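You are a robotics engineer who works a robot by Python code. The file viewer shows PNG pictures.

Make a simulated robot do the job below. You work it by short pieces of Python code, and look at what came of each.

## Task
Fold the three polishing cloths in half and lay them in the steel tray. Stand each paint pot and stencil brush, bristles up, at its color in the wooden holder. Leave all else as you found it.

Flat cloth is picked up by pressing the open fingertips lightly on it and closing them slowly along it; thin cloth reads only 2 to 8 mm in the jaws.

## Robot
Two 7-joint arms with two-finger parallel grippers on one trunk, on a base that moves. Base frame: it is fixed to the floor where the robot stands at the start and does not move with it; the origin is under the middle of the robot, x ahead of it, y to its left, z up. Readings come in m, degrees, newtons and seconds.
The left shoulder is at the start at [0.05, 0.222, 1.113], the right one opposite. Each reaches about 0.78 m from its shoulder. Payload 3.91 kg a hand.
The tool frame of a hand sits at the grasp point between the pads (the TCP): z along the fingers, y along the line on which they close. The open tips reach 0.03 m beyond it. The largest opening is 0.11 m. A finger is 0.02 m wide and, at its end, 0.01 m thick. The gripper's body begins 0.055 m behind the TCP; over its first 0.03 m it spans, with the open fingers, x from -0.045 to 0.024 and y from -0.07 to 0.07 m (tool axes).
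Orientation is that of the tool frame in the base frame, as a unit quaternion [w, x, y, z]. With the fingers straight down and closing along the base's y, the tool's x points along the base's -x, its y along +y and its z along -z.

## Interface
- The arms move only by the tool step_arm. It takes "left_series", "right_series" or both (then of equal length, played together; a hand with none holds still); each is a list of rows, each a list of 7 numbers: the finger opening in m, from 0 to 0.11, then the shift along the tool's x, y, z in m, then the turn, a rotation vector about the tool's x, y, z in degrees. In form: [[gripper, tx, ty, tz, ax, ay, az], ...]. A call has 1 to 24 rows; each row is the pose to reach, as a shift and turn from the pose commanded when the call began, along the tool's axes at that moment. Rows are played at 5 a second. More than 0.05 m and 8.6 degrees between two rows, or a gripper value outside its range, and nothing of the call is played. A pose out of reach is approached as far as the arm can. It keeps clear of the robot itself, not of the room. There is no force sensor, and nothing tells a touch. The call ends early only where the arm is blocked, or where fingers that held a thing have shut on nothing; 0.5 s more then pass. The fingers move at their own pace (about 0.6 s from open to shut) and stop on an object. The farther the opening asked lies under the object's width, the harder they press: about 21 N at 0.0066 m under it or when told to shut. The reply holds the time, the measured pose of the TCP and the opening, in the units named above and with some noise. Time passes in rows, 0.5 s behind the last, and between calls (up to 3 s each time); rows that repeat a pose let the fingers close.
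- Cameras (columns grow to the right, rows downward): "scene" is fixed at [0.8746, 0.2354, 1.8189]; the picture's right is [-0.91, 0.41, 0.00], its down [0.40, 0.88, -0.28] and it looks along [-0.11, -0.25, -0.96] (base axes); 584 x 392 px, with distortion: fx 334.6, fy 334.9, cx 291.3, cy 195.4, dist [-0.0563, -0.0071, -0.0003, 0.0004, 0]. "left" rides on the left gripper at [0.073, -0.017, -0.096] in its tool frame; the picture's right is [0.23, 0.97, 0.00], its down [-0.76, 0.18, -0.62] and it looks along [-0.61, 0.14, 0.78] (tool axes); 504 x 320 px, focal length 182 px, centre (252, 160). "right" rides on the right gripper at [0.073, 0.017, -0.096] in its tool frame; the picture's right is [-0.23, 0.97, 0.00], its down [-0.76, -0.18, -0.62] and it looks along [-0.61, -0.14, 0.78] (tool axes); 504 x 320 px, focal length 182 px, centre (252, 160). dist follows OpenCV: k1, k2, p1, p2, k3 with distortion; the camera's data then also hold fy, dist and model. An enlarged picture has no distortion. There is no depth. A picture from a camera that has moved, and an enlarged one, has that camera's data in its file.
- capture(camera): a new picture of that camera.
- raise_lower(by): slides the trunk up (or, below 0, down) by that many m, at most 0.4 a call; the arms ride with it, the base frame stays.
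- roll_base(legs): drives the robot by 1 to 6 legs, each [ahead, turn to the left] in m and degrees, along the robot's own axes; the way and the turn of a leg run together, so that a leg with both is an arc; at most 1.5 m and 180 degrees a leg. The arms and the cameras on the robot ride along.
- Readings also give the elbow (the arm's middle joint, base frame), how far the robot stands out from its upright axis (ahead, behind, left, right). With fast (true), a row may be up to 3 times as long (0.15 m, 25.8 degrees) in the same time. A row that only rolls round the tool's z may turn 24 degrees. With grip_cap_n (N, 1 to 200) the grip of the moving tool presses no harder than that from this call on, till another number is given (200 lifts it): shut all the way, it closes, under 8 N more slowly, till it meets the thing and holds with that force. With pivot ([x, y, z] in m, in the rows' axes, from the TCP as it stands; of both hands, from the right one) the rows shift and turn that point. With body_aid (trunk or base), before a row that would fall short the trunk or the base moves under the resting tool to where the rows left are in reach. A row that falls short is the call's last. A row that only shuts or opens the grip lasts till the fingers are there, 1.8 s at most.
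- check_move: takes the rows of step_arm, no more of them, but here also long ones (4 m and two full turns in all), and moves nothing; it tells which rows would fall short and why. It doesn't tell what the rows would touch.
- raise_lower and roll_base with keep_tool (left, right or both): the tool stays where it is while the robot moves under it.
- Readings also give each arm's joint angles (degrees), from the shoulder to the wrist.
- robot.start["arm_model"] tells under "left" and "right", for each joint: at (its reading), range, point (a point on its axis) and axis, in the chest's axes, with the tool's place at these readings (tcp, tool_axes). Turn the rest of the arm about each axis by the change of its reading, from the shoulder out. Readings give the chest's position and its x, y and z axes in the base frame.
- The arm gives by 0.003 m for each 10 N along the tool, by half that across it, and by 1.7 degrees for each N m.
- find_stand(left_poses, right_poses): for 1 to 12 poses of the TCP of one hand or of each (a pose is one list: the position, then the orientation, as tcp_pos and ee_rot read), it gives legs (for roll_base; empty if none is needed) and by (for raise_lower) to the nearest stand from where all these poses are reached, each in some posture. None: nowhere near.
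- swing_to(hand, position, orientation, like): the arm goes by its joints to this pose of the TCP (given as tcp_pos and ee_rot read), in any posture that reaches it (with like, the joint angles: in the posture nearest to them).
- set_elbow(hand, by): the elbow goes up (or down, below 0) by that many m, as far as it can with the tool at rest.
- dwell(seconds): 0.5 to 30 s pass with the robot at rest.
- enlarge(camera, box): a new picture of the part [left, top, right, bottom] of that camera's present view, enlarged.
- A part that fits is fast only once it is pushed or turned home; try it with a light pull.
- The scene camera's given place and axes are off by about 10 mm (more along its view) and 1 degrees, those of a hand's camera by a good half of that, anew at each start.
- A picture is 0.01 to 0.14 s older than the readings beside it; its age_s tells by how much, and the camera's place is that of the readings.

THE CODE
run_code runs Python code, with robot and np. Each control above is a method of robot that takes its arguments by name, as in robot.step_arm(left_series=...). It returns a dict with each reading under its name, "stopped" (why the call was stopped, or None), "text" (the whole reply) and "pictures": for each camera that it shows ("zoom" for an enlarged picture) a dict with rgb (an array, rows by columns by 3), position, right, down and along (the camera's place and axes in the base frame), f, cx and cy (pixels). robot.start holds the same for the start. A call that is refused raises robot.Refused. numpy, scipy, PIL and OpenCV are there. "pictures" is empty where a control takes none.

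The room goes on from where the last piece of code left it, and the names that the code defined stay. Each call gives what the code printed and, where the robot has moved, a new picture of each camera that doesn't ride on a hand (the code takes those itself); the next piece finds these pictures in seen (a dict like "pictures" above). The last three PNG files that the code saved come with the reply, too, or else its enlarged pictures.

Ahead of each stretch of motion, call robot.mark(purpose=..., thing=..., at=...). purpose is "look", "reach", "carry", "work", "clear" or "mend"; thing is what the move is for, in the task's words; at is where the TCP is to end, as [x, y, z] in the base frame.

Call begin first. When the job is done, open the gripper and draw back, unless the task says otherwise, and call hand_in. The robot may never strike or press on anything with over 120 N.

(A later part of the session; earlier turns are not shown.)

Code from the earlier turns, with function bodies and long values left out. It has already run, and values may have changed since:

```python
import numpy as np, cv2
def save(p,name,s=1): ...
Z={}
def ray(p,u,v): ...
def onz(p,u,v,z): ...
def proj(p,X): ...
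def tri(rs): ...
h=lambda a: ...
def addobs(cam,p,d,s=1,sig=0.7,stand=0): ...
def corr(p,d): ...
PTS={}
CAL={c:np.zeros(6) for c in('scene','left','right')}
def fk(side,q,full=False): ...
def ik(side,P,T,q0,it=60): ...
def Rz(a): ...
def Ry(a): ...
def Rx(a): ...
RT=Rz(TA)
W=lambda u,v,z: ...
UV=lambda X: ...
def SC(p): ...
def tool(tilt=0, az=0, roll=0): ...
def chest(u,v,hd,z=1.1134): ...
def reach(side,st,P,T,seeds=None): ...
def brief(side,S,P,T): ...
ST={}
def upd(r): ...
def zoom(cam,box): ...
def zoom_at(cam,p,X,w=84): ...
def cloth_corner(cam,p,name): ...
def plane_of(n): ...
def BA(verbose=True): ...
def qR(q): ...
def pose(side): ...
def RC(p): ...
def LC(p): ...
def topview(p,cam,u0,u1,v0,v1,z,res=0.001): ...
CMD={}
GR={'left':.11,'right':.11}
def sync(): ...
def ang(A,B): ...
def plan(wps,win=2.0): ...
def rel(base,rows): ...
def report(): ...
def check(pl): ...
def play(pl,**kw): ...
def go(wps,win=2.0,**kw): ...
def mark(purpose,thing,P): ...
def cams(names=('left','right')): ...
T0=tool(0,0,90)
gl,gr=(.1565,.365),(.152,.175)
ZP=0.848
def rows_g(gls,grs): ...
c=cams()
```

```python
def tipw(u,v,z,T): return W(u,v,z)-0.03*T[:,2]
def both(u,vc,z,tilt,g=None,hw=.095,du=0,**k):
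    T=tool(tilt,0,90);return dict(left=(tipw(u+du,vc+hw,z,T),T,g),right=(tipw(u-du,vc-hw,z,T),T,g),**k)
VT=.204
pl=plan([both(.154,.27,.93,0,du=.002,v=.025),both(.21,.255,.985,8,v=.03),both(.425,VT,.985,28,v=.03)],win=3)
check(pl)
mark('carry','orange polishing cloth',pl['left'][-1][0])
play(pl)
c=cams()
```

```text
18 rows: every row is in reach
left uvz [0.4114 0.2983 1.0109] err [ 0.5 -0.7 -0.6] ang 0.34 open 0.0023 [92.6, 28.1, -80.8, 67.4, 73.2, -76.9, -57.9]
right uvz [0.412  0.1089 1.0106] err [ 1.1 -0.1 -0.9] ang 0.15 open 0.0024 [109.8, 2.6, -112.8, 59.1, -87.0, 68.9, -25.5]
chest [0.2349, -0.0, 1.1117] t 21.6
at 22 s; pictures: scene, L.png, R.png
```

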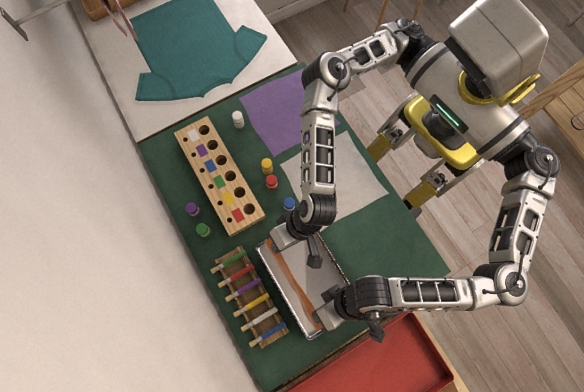

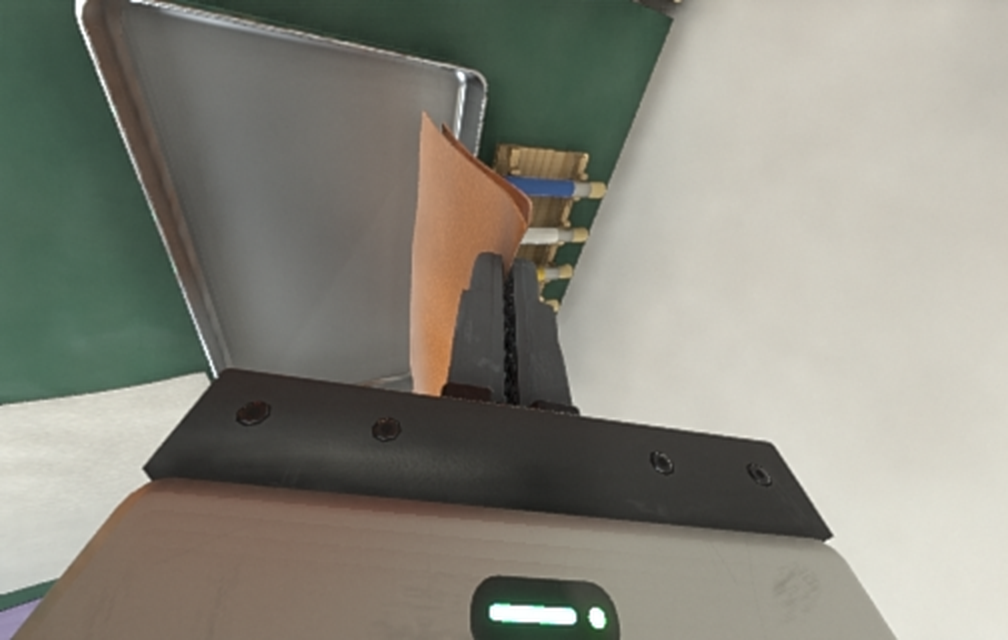

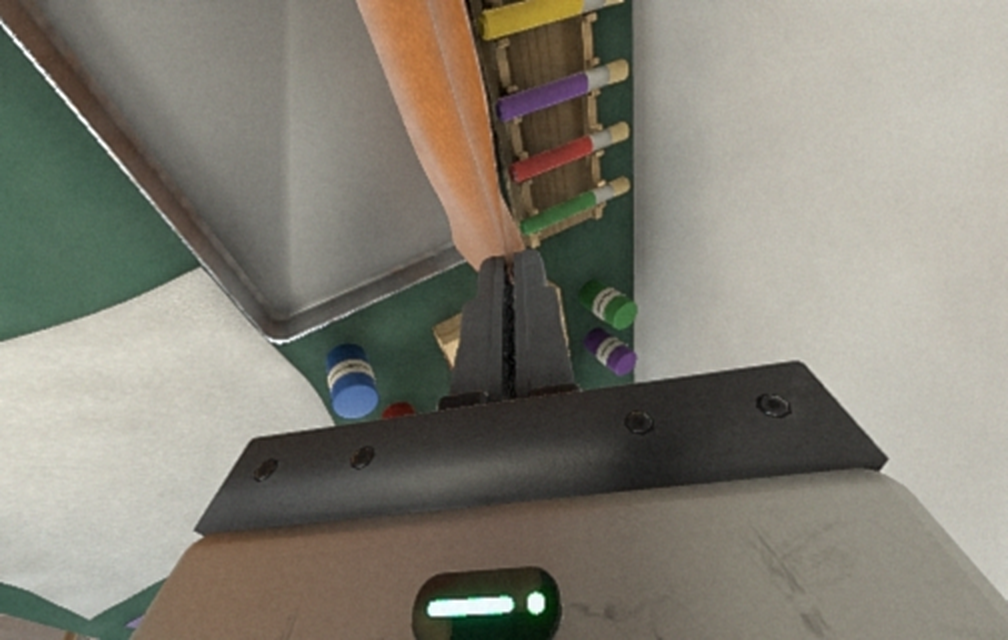

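```python
Z['i1']=zoom('scene',[250,225,360,345]);save(Z['i1'],'za.png',2)
Z['i2']=zoom('right',[225,0,335,130]);save(Z['i2'],'zb.png',2)
Z['i3']=zoom('left',[195,45,315,135]);save(Z['i3'],'zc.png',2)
Z['i4']=zoom('right',[270,130,340,195])
C3=dict(c)
```

```text
at 22 s; pictures: za.png, zb.png, zc.png
```

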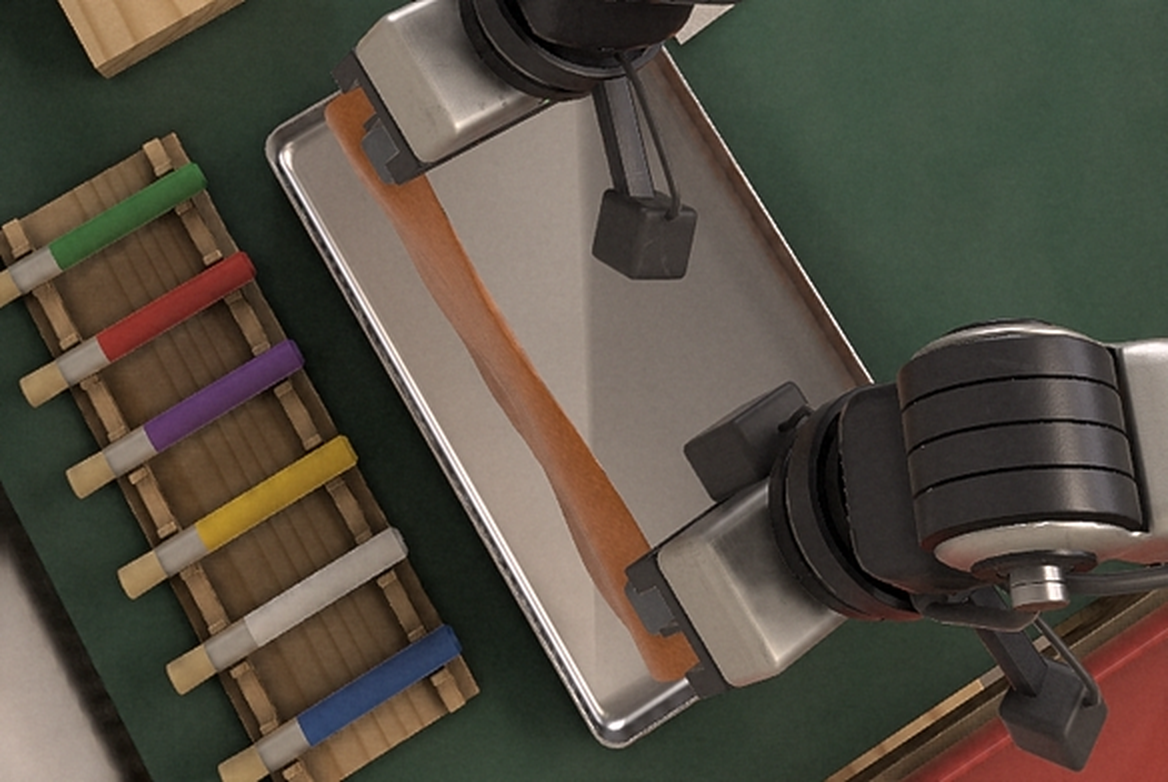

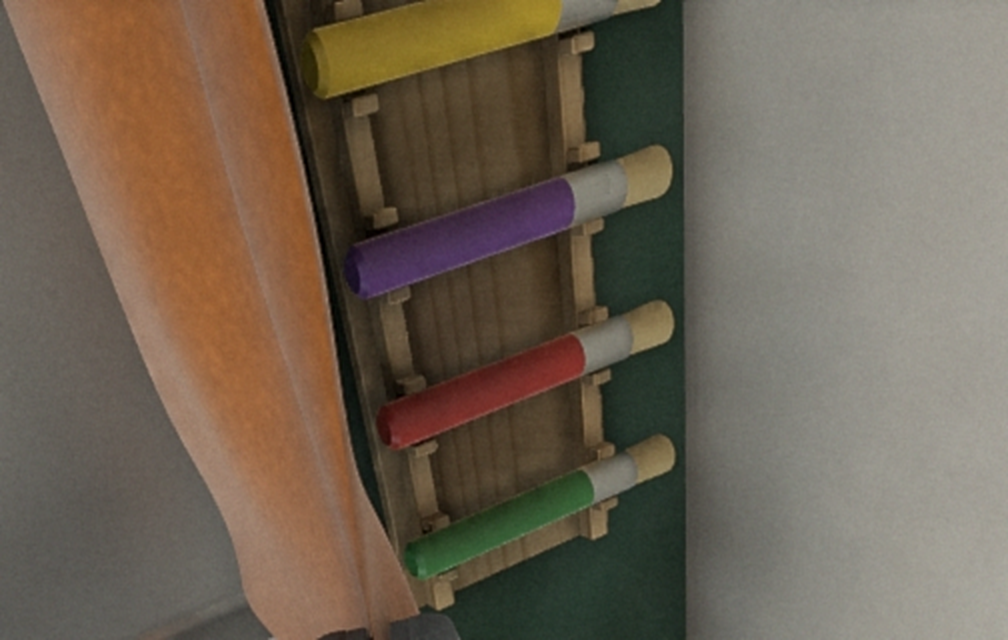

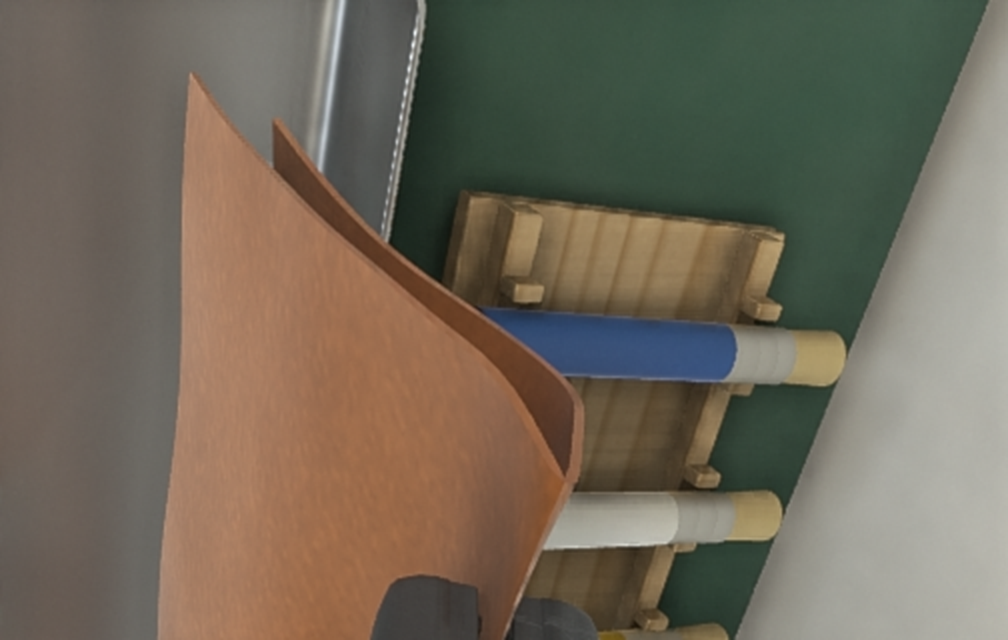

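```python
def onplane(p,uv,axis,val):
    o,d=ray(p,*uv);o=UV(o);d=RT.T@d;return o+d*(val-o[axis])/d[axis]
print(onplane(LC(Z['i3']),h((191,73)),1,.337),onplane(LC(Z['i3']),h((276,120)),1,.329))
print([UV(onz(SC(Z['i1']),*h(a),.88)) for a in ((430,180),(530,360),(640,535))])
pl=plan([both(.437,VT,.945,28,v=.02),both(.424,VT,.917,28,v=.015),both(.385,VT,.882,28,v=.015),both(.355,VT,.85,28,v=.015),both(.342,VT,.835,28,v=.012)],win=2)
check(pl)
```

```text
[0.4202 0.337  0.8844] [0.4404 0.329  0.8691]
[array([0.4151, 0.1152, 0.88  ]), array([0.4171, 0.2023, 0.88  ]), array([0.4144, 0.2861, 0.88  ])]
15 rows: every row is in reach
at 22 s; pictures: scene
```

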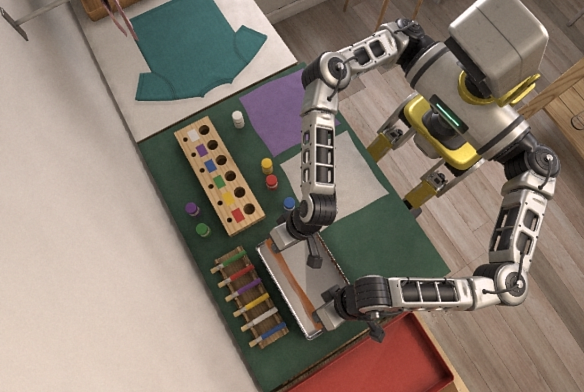

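```python
def laypath(dz=0,vt=VT): return [both(.459,vt,.942+dz,28,v=.02),both(.427,vt,.914+dz,28,v=.015),both(.387,vt,.884+dz,28,v=.015),both(.356,vt,.852+dz,28,v=.015),both(.343,vt,.836+dz,28,v=.012)]
pl=plan(laypath(),win=1.5)
r=check(pl)
if 'every row' in r['text']:
    mark('carry','orange polishing cloth',pl['left'][-1][0])
    play(pl);c=cams();save(zoom('scene',[250,210,375,345]),'za.png',2)
```

```text
16 rows: every row is in reach
left uvz [0.3289 0.2989 0.8612] err [ 0.  -0.1 -1.3] ang 0.32 open 0.0023 [75.5, 41.6, -85.4, 93.4, 57.9, -66.6, -40.6]
right uvz [0.3292 0.1095 0.8615] err [ 0.3  0.5 -1. ] ang 0.15 open 0.0024 [102.6, 4.1, -123.6, 83.2, -104.0, 58.3, 4.9]
chest [0.2349, 0.0, 1.1124] t 25.9
at 26 s; pictures: scene, L.png, R.png, za.png
```

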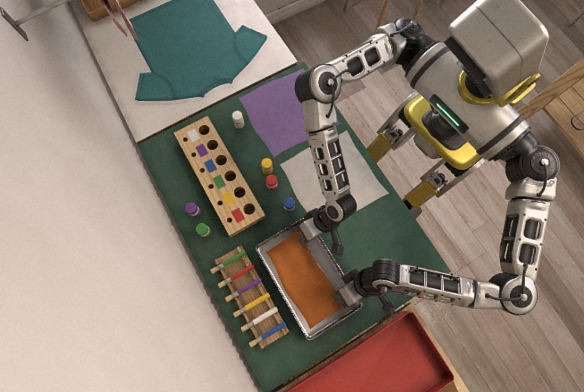

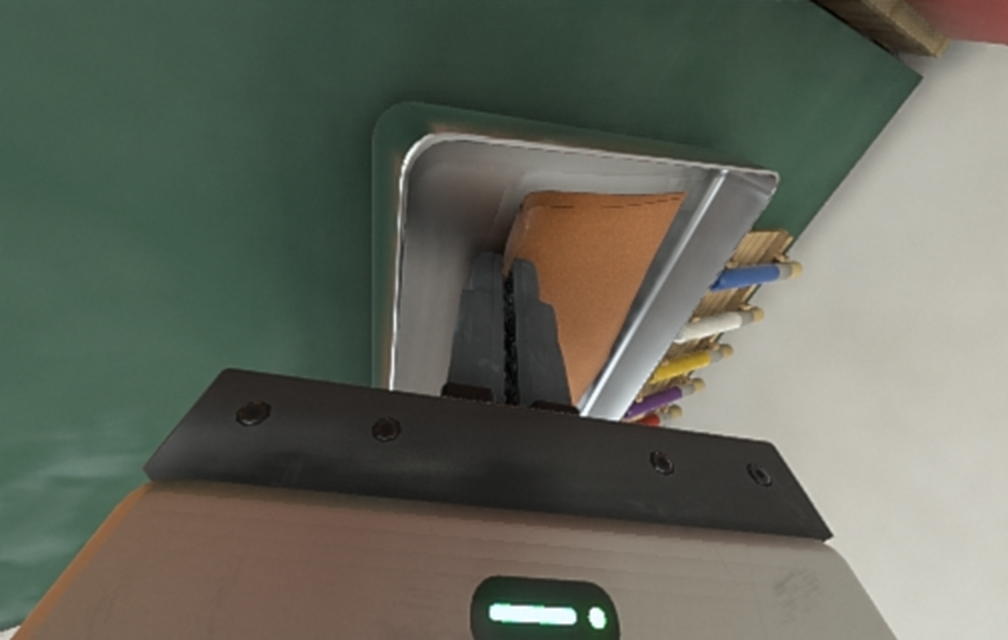

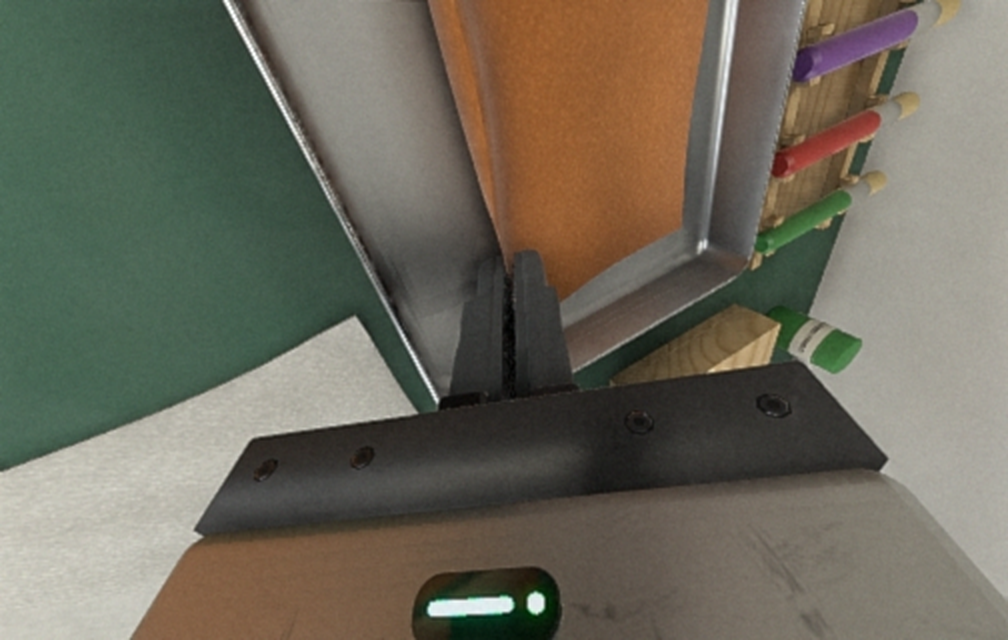

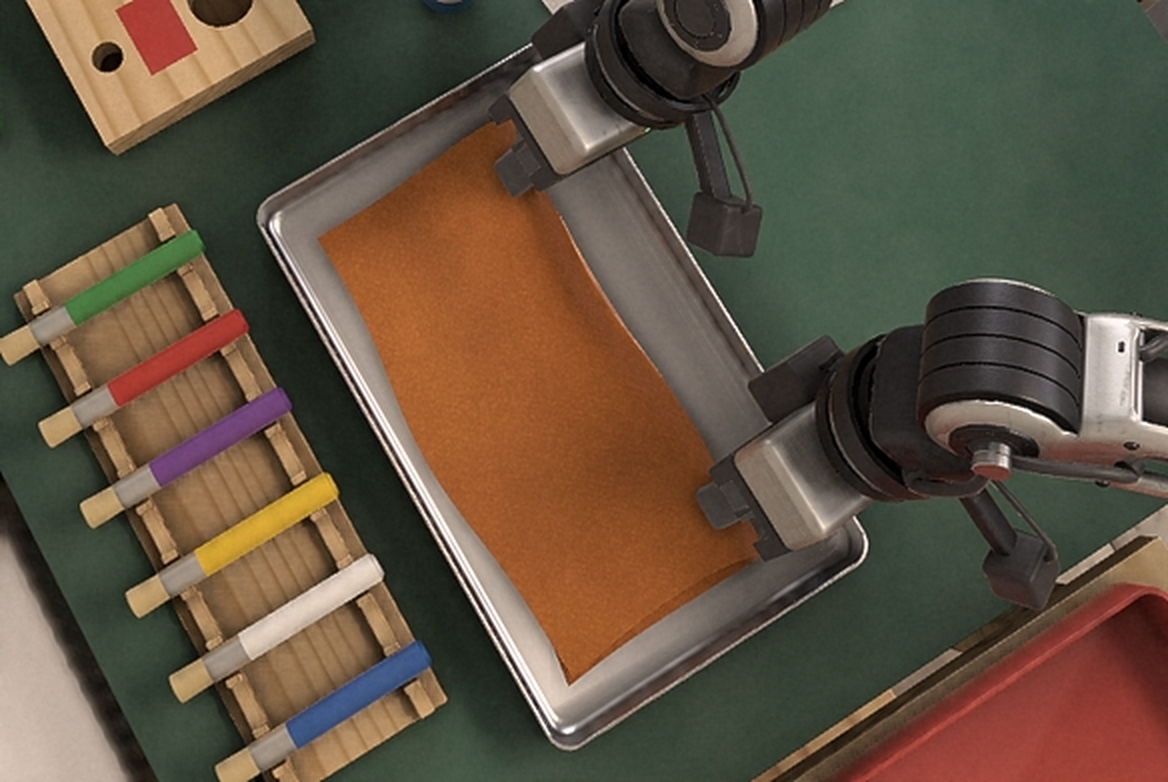

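```python
def release_cloth(thing,u,z,vt=VT):
    s,cs=np.sin(np.radians(28)),np.cos(np.radians(28))
    mark('clear',thing,W(u-.07*s,vt+.095,z+.1*cs))
    pl=plan([both(u,vt,z+.001,28,.016,n=2),both(u-.002,vt,z+.004,28,.016,n=1.5),both(u-.018,vt,z+.035,28,.018,v=.015),both(u-.04,vt,z+.085,24,.03,v=.03)],win=1)
    return play(pl)
release_cloth('orange polishing cloth',.343,.836)
vcw=-.0105
pl=plan([both(.22,.13,.925,10,.054),both(.153,vcw,.89,0,.054,du=.0025),both(.153,vcw,.835,0,.054,du=.0025,v=.025)],win=2.5)
r=check(pl)
if 'every row' in r['text']:
    mark('reach','white polishing cloth',W(.1555,vcw+.095,.85))
    play(pl);c=cams();save(zoom('scene',[250,210,375,345]),'za.png',2)
```

```text
left uvz [0.2906 0.2987 0.9478] err [-0.2 -0.3 -0.6] ang 0.25 open 0.0299 [84.8, 46.2, -81.6, 102.9, 69.4, -79.8, -40.4]
right uvz [0.2916 0.1093 0.9483] err [ 0.8  0.3 -0.1] ang 0.18 open 0.0297 [112.5, 8.3, -115.6, 91.4, -92.2, 67.3, 0.7]
chest [0.235, 0.0, 1.1128] t 29.0
12 rows: every row is in reach
left uvz [0.1558 0.0846 0.8634] err [ 0.3  0.1 -1.6] ang 0.43 open 0.0539 [78.3, 14.6, -88.9, 104.1, 78.6, -91.3, -8.0]
right uvz [ 0.151  -0.1053  0.8643] err [ 0.5  0.2 -0.7] ang 0.39 open 0.0537 [108.8, 52.1, -124.5, 129.2, -93.3, 67.9, -8.5]
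chest [0.235, 0.0001, 1.1118] t 31.7
at 32 s; pictures: scene, L.png, R.png, za.png
```

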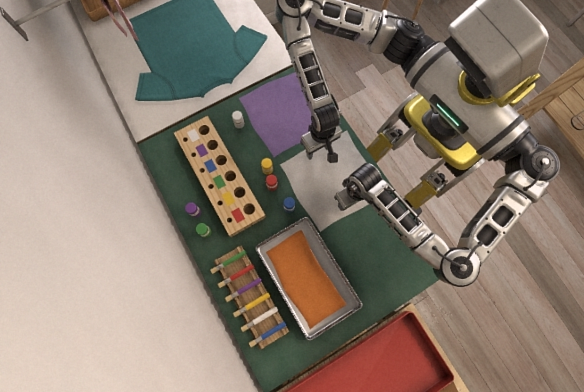

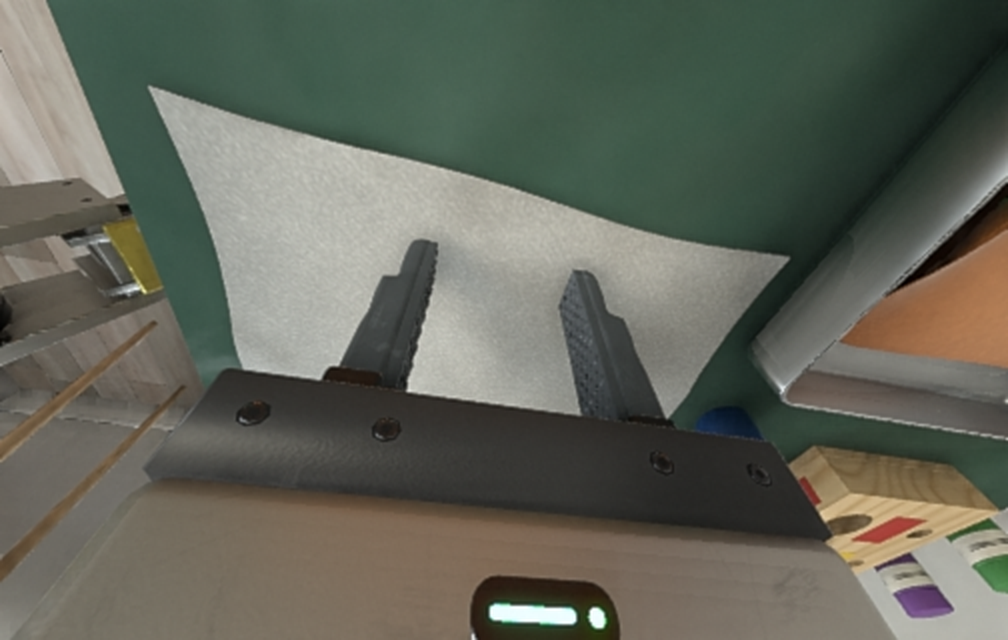

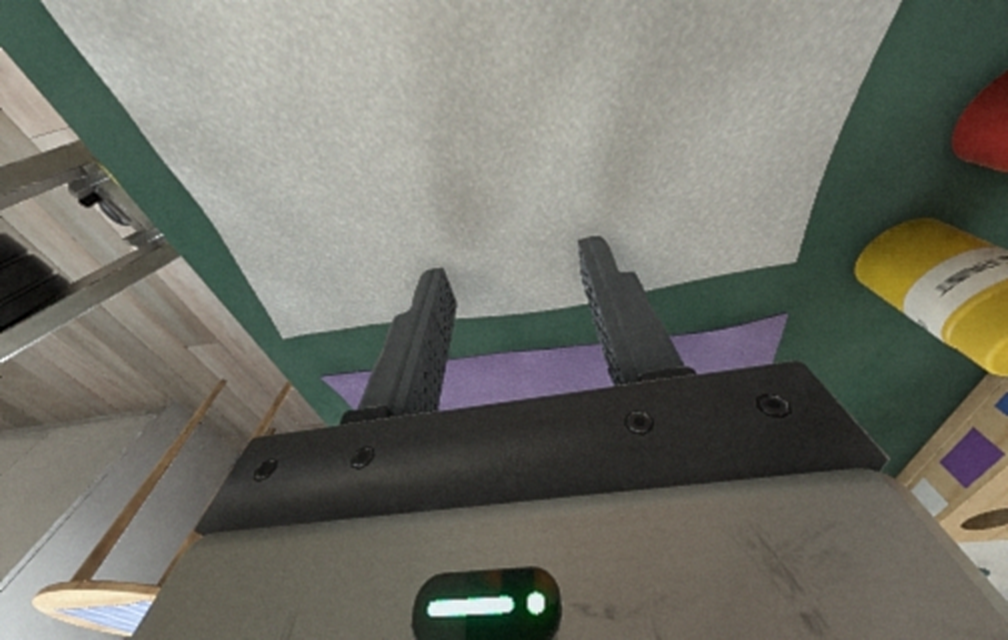

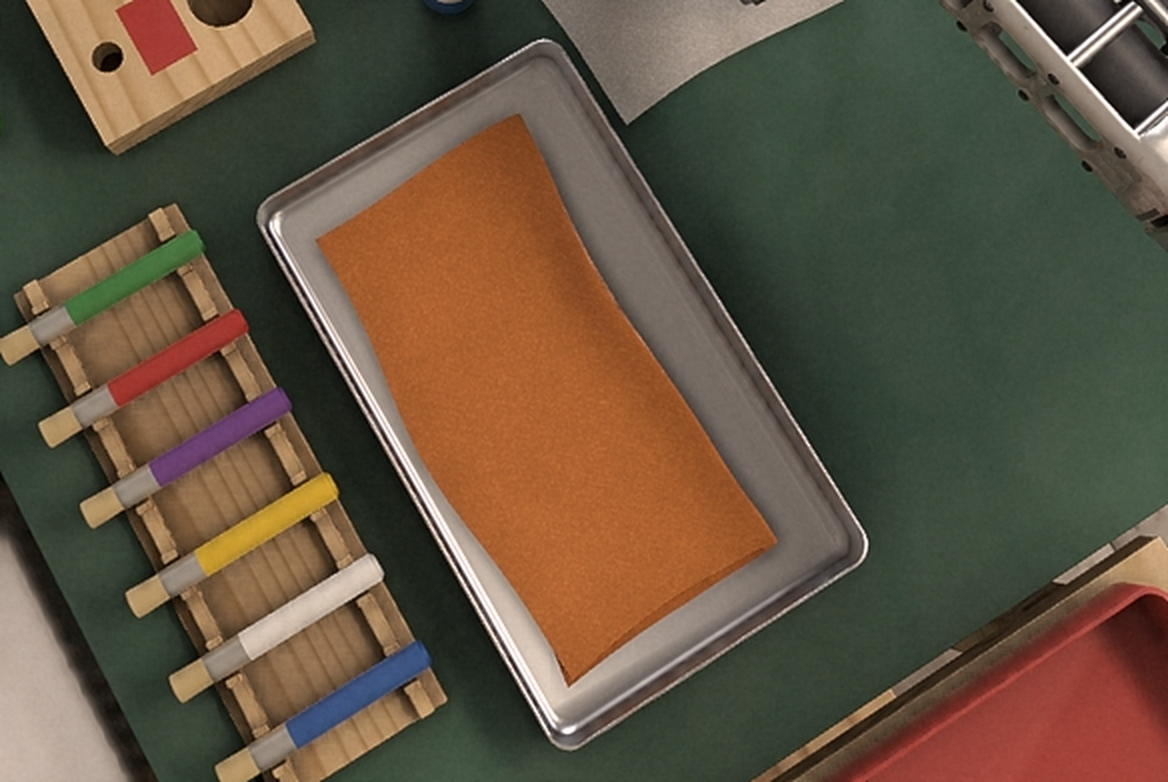

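```python
Z['j1']=zoom('left',[395,85,504,215]);save(Z['j1'],'zb.png',2)
zz=zoom('scene',[250,210,375,345])
print([UV(onz(SC(zz),*h(a),.83)) for a in ((316,239),(520,114),(625,312),(778,541),(570,686),(430,470))])
def pinch(gl,gr,zp=.8483):
    go([dict(left=(W(*gl,zp),T0,None),right=(W(*gr,zp),T0,None),v=.007)],win=1)
    for k in range(3):
        g0=max(ST['left_opening'],ST['right_opening']);gs=[g for g in np.arange(g0-.005,.004,-.005)]+[0,0]
        pl={s:[(W(*p,zp),T0,min(g,ST[s+'_opening'])) for g in gs] for s,p in (('left',gl),('right',gr))}
        if play(pl): break
        if max(ST['left_opening'],ST['right_opening'])<.012: break
    GR['left']=GR['right']=0
gl,gr=(.1555,vcw+.095),(.1505,vcw-.095)
mark('work','white polishing cloth',W(*gl,.8483))
pinch(gl,gr)
c=cams()
```

```text
[array([0.4499, 0.0843, 0.83  ]), array([0.3258, 0.0826, 0.83  ]), array([0.333 , 0.1971, 0.83  ]), array([0.3274, 0.3301, 0.83  ]), array([0.451 , 0.3339, 0.83  ]), array([0.4579, 0.2126, 0.83  ])]
left uvz [0.1559 0.0847 0.8514] err [0.4 0.2 3.1] ang 0.46 open 0.0539 [77.0, 14.6, -89.9, 103.5, 76.9, -90.2, -8.4]
right uvz [ 0.1508 -0.1055  0.8515] err [0.3 0.  3.2] ang 0.38 open 0.0537 [106.7, 51.5, -125.2, 128.4, -95.6, 66.5, -7.9]
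chest [0.2339, -0.0, 1.1123] t 32.6
STOPPED stopped in row 2 (right hand): the held thing left the tool; the commanded pose is now the measured one
time: 34.2
left_tcp_pos: [0.5865, 0.0804, 0.8516]
left_ee_rot: [-0.001, 0.663, 0.749, 0.001]
left_opening: 0.0416
left_joint angles: [77.0, 14.7, -89.7, 103.6, 77.1, -90.1, -8.4]
left_elbow: [0.491, 0.353, 1.046]
right_tcp_pos: [0.6042, -0.1086, 0.8517]
right_ee_rot: [0.001, 0.664, 0.748, -0.001]
right_opening: 0.0447
right_joint angles: [106.7, 51.5, -125.0, 128.4, -95.3, 66.8, -7.8]
right_elbow: [0.58, -0.371, 1.158]
left joints allow a turn about the tool's z of: [160.0, -190.0]
right joints allow a turn about the tool's z of: [180.0, -160.0]
trunk travel left (down, up): [-0.354, 0.129]
robot x, y, heading: [0.2363, -0.0, 14.7]
stands out: [0.42, 0.29, 0.33, 0.51]
chest position: [0.2347, 0.0001, 1.1115]
chest axes: [[0.9692, 0.2464, 0.0003], [-0.2464, 0.9692, -0.0001], [-0.0003, 0.0, 1.0]]
stopped in row 2 (right hand): the held thing left the tool; the commanded pose is now the measured one
left uvz [0.1563 0.0845 0.8516] err [ 0.8 -0.   3.3] ang 0.25 open 0.0416 [77.0, 14.7, -89.7, 103.6, 77.1, -90.1, -8.4]
right uvz [ 0.1516 -0.1053  0.8517] err [1.1 0.2 3.4] ang 0.17 open 0.0447 [106.7, 51.5, -125.0, 128.4, -95.3, 66.8, -7.8]
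chest [0.2347, 0.0001, 1.1115] t 34.2
left uvz [0.1548 0.0841 0.8515] err [-0.7 -0.4  3.2] ang 0.36 open 0.0023 [76.9, 14.8, -89.8, 104.1, 76.7, -89.9, -8.3]
right uvz [ 0.1506 -0.1045  0.8516] err [0.1 1.  3.3] ang 0.26 open 0.0062 [106.5, 51.6, -124.9, 128.5, -95.7, 66.6, -7.5]
chest [0.2339, 0.0, 1.1118] t 41.2
at 41 s; pictures: scene, zb.png, L.png, R.png
```

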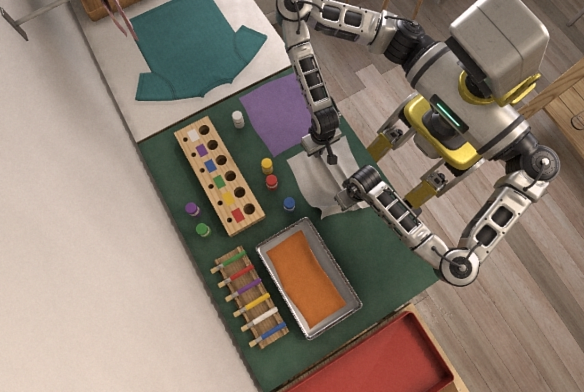

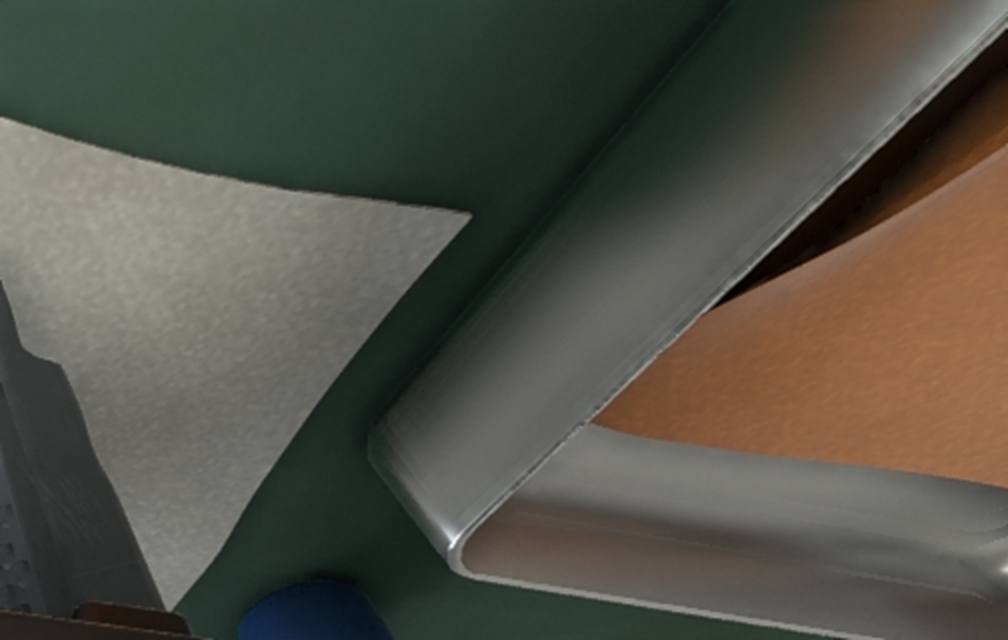

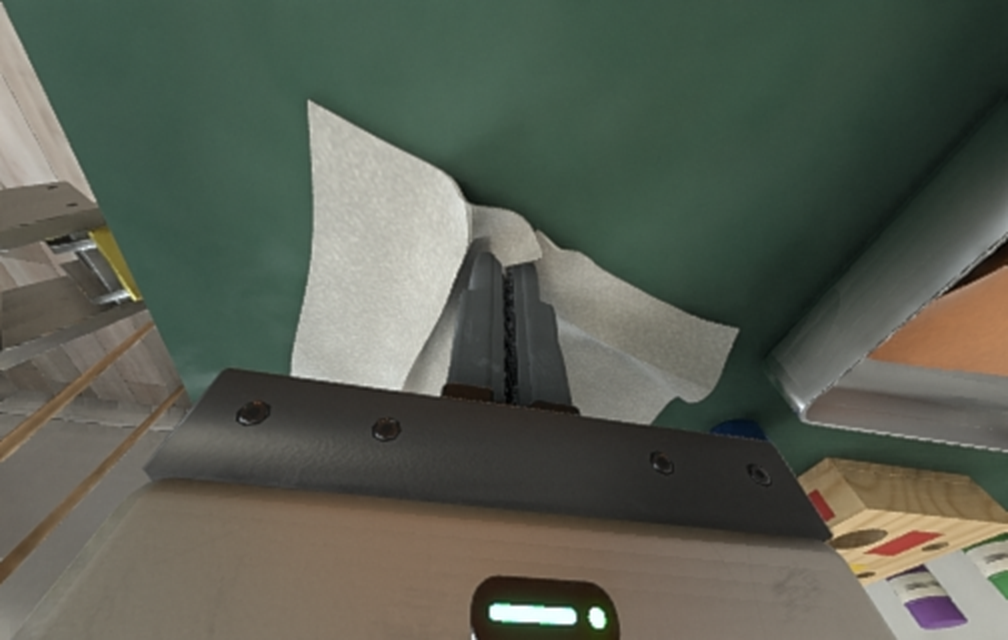

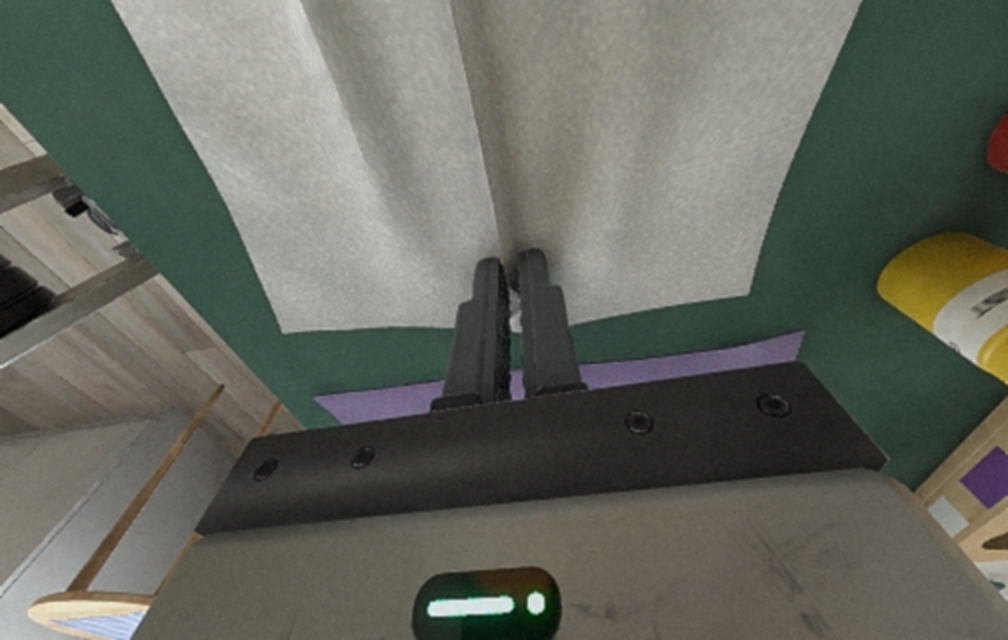

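```python
save(zoom('left',[135,35,385,225]),'za.png',2);save(zoom('scene',[275,130,385,235]),'zb.png',2);save(zoom('left',[205,80,305,160]),'zc.png',2)
for nm,a in dict(n=(308,98),f=(739,328)).items(): print('L',nm,UV(onz(LC(c['left']),*h(a),.8205)))
for nm,a in dict(n=(282,333),f=(749,294)).items(): print('R',nm,UV(onz(RC(c['right']),*h(a),.8205)))
```

```text
L n [0.0823 0.1334 0.8205]
L f [0.2708 0.0794 0.8205]
R n [ 0.0358 -0.1126  0.8205]
R f [ 0.2482 -0.1371  0.8205]
at 41 s; pictures: za.png, zb.png, zc.png
```

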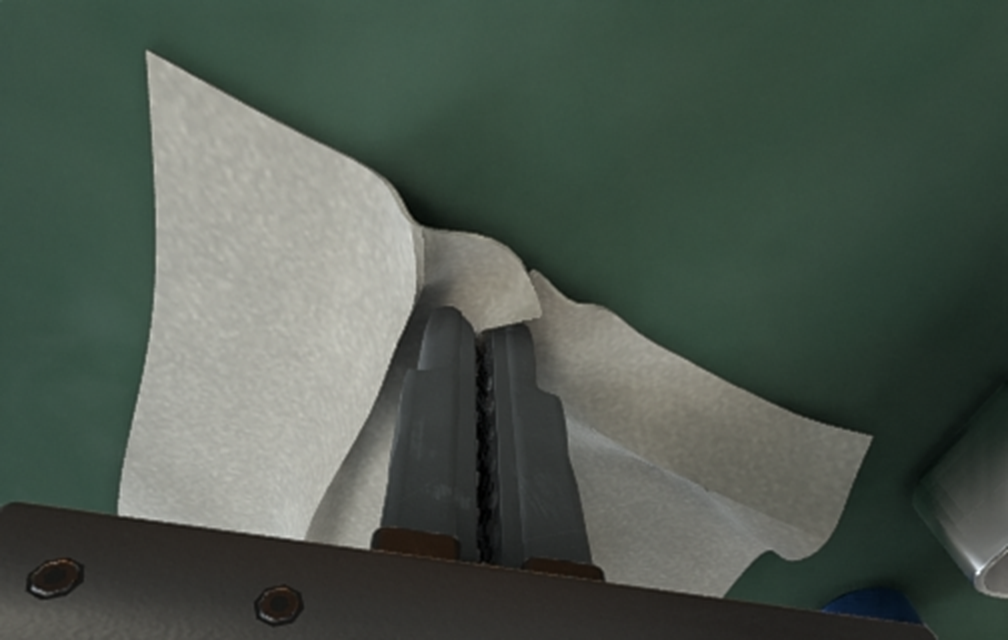

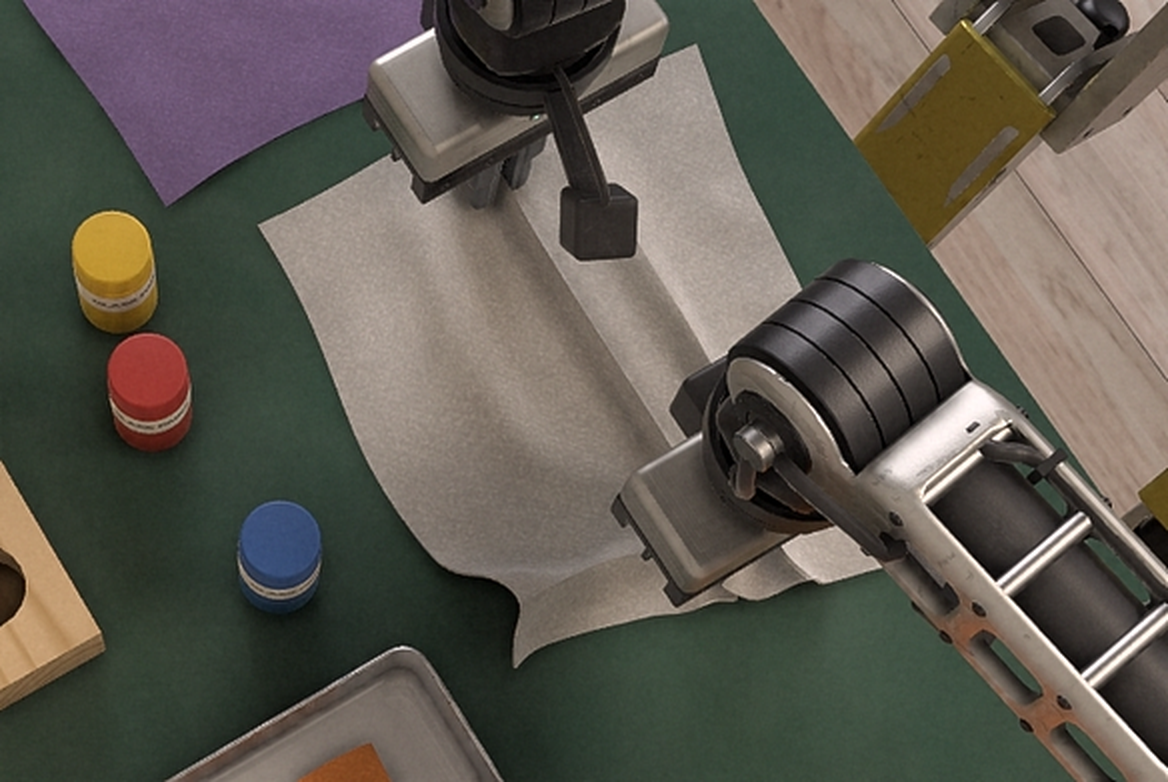

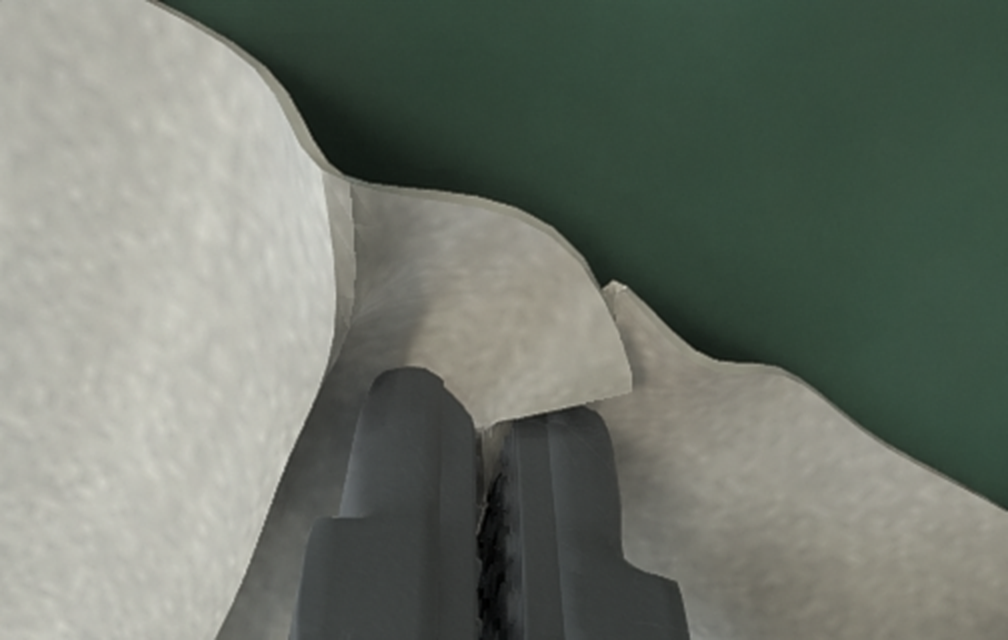

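```python
pl=plan([both(.153,vcw,.93,0,du=.002,v=.022),both(.17,vcw+.03,.98,4,v=.03)],win=2.5)
mark('carry','white polishing cloth',tipw(.343,VT+.095,.85,tool(28,0,90)))
play(pl)
c=cams();save(zoom('scene',[275,130,385,235]),'zb.png',2)
```

```text
left uvz [0.1681 0.115  1.0092] err [ 0.2  0.5 -0.7] ang 0.38 open 0.0023 [94.9, 19.7, -78.7, 106.8, 94.4, -100.0, -10.0]
right uvz [ 0.1679 -0.0754  1.0092] err [ 0.   0.1 -0.7] ang 0.37 open 0.0024 [125.1, 48.3, -111.0, 124.8, -71.3, 81.8, -11.4]
chest [0.2349, -0.0, 1.1125] t 43.7
at 44 s; pictures: scene, L.png, R.png, zb.png
```

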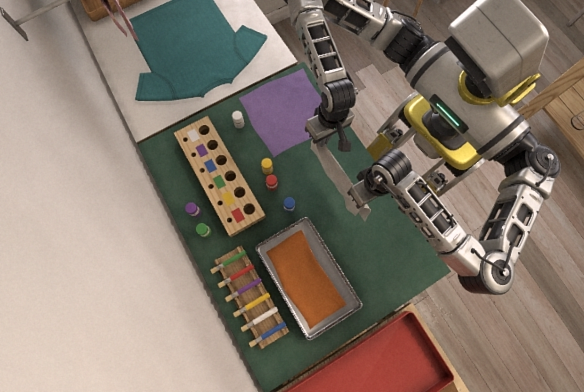

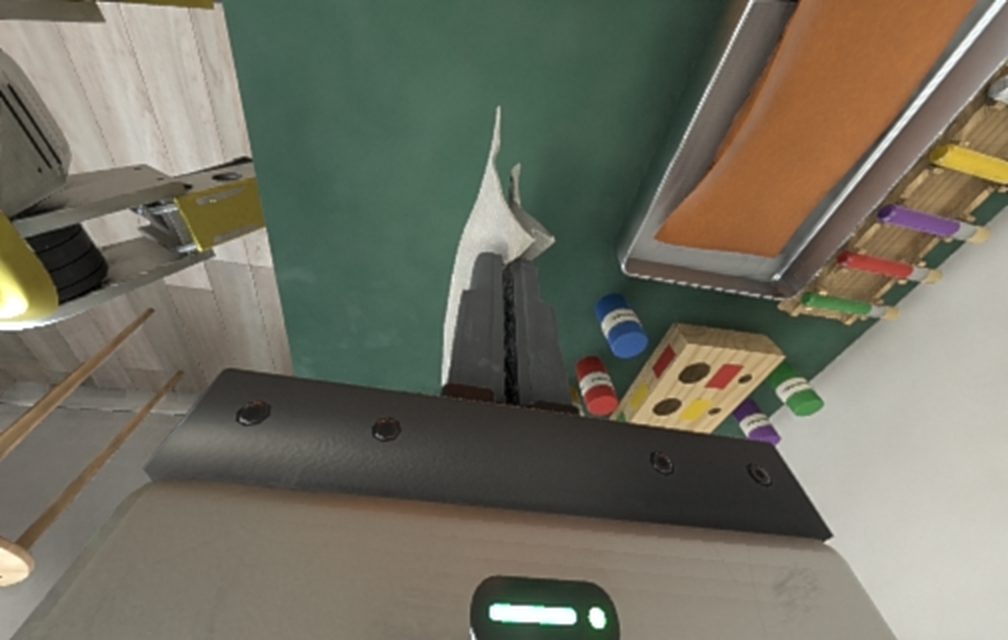

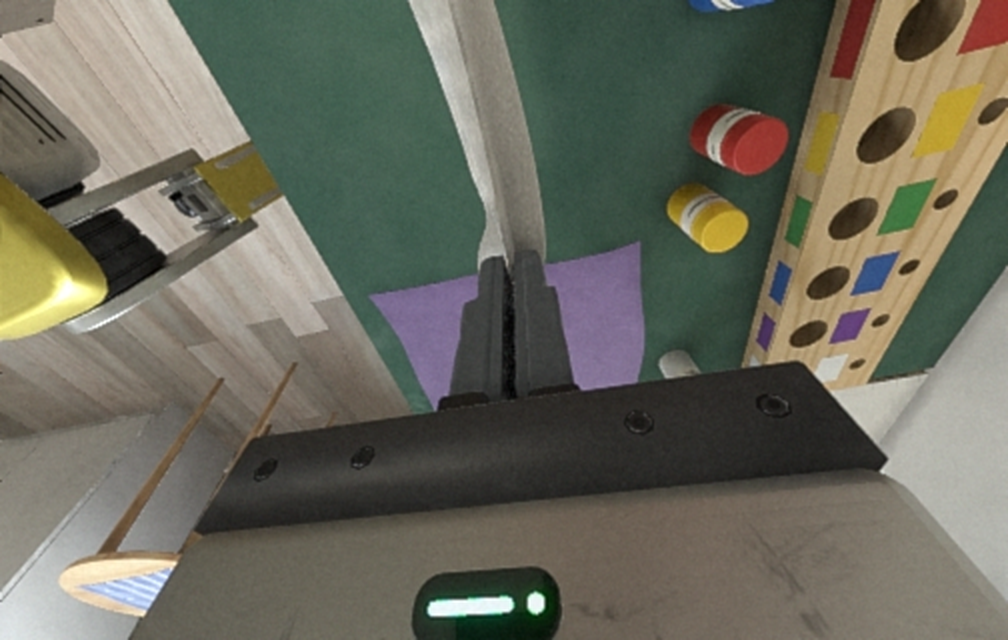

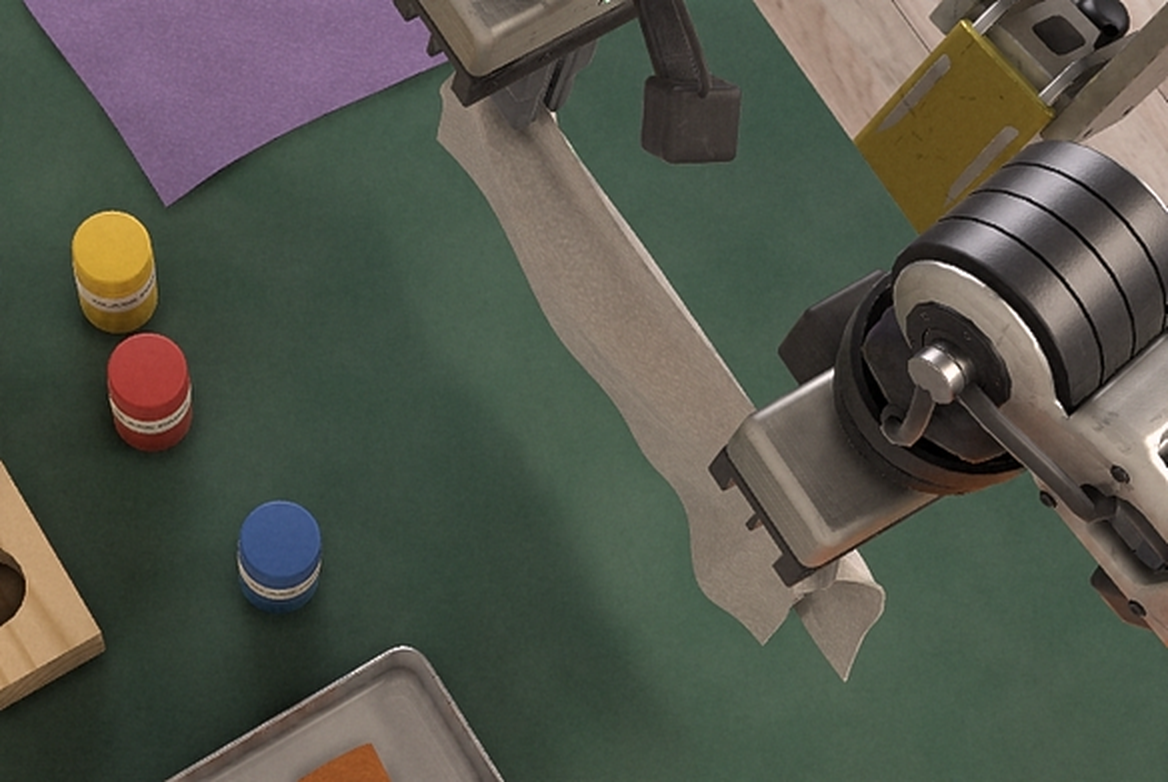

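```python
Z['k1']=zoom('left',[200,40,310,150]);save(Z['k1'],'za.png',2)
Z['k2']=zoom('scene',[305,135,380,230]);save(Z['k2'],'zb.png',2)
Z['k3']=zoom('right',[325,0,504,190]);save(Z['k3'],'zc.png',2)
Z['k4']=zoom('left',[280,135,420,225])
Z['k5']=zoom('left',[385,35,504,170])
zz=zoom('scene',[275,130,385,235])
for a,b in (((499,106),(846,681)),((518,164),(765,645))):
    X,e=tri([ray(LC(c['left']),*h(a)),ray(SC(zz),*h(b))]);print(UV(X),e)
C4=dict(c)
```

```text
[0.1641 0.1624 0.8879] [np.float64(3.14661566571746e-05), np.float64(3.1466156657253664e-05)]
[0.1818 0.1345 0.8835] [np.float64(0.00016156313199501373), np.float64(0.00016156313199508358)]
at 46 s; pictures: za.png, zb.png, zc.png
```

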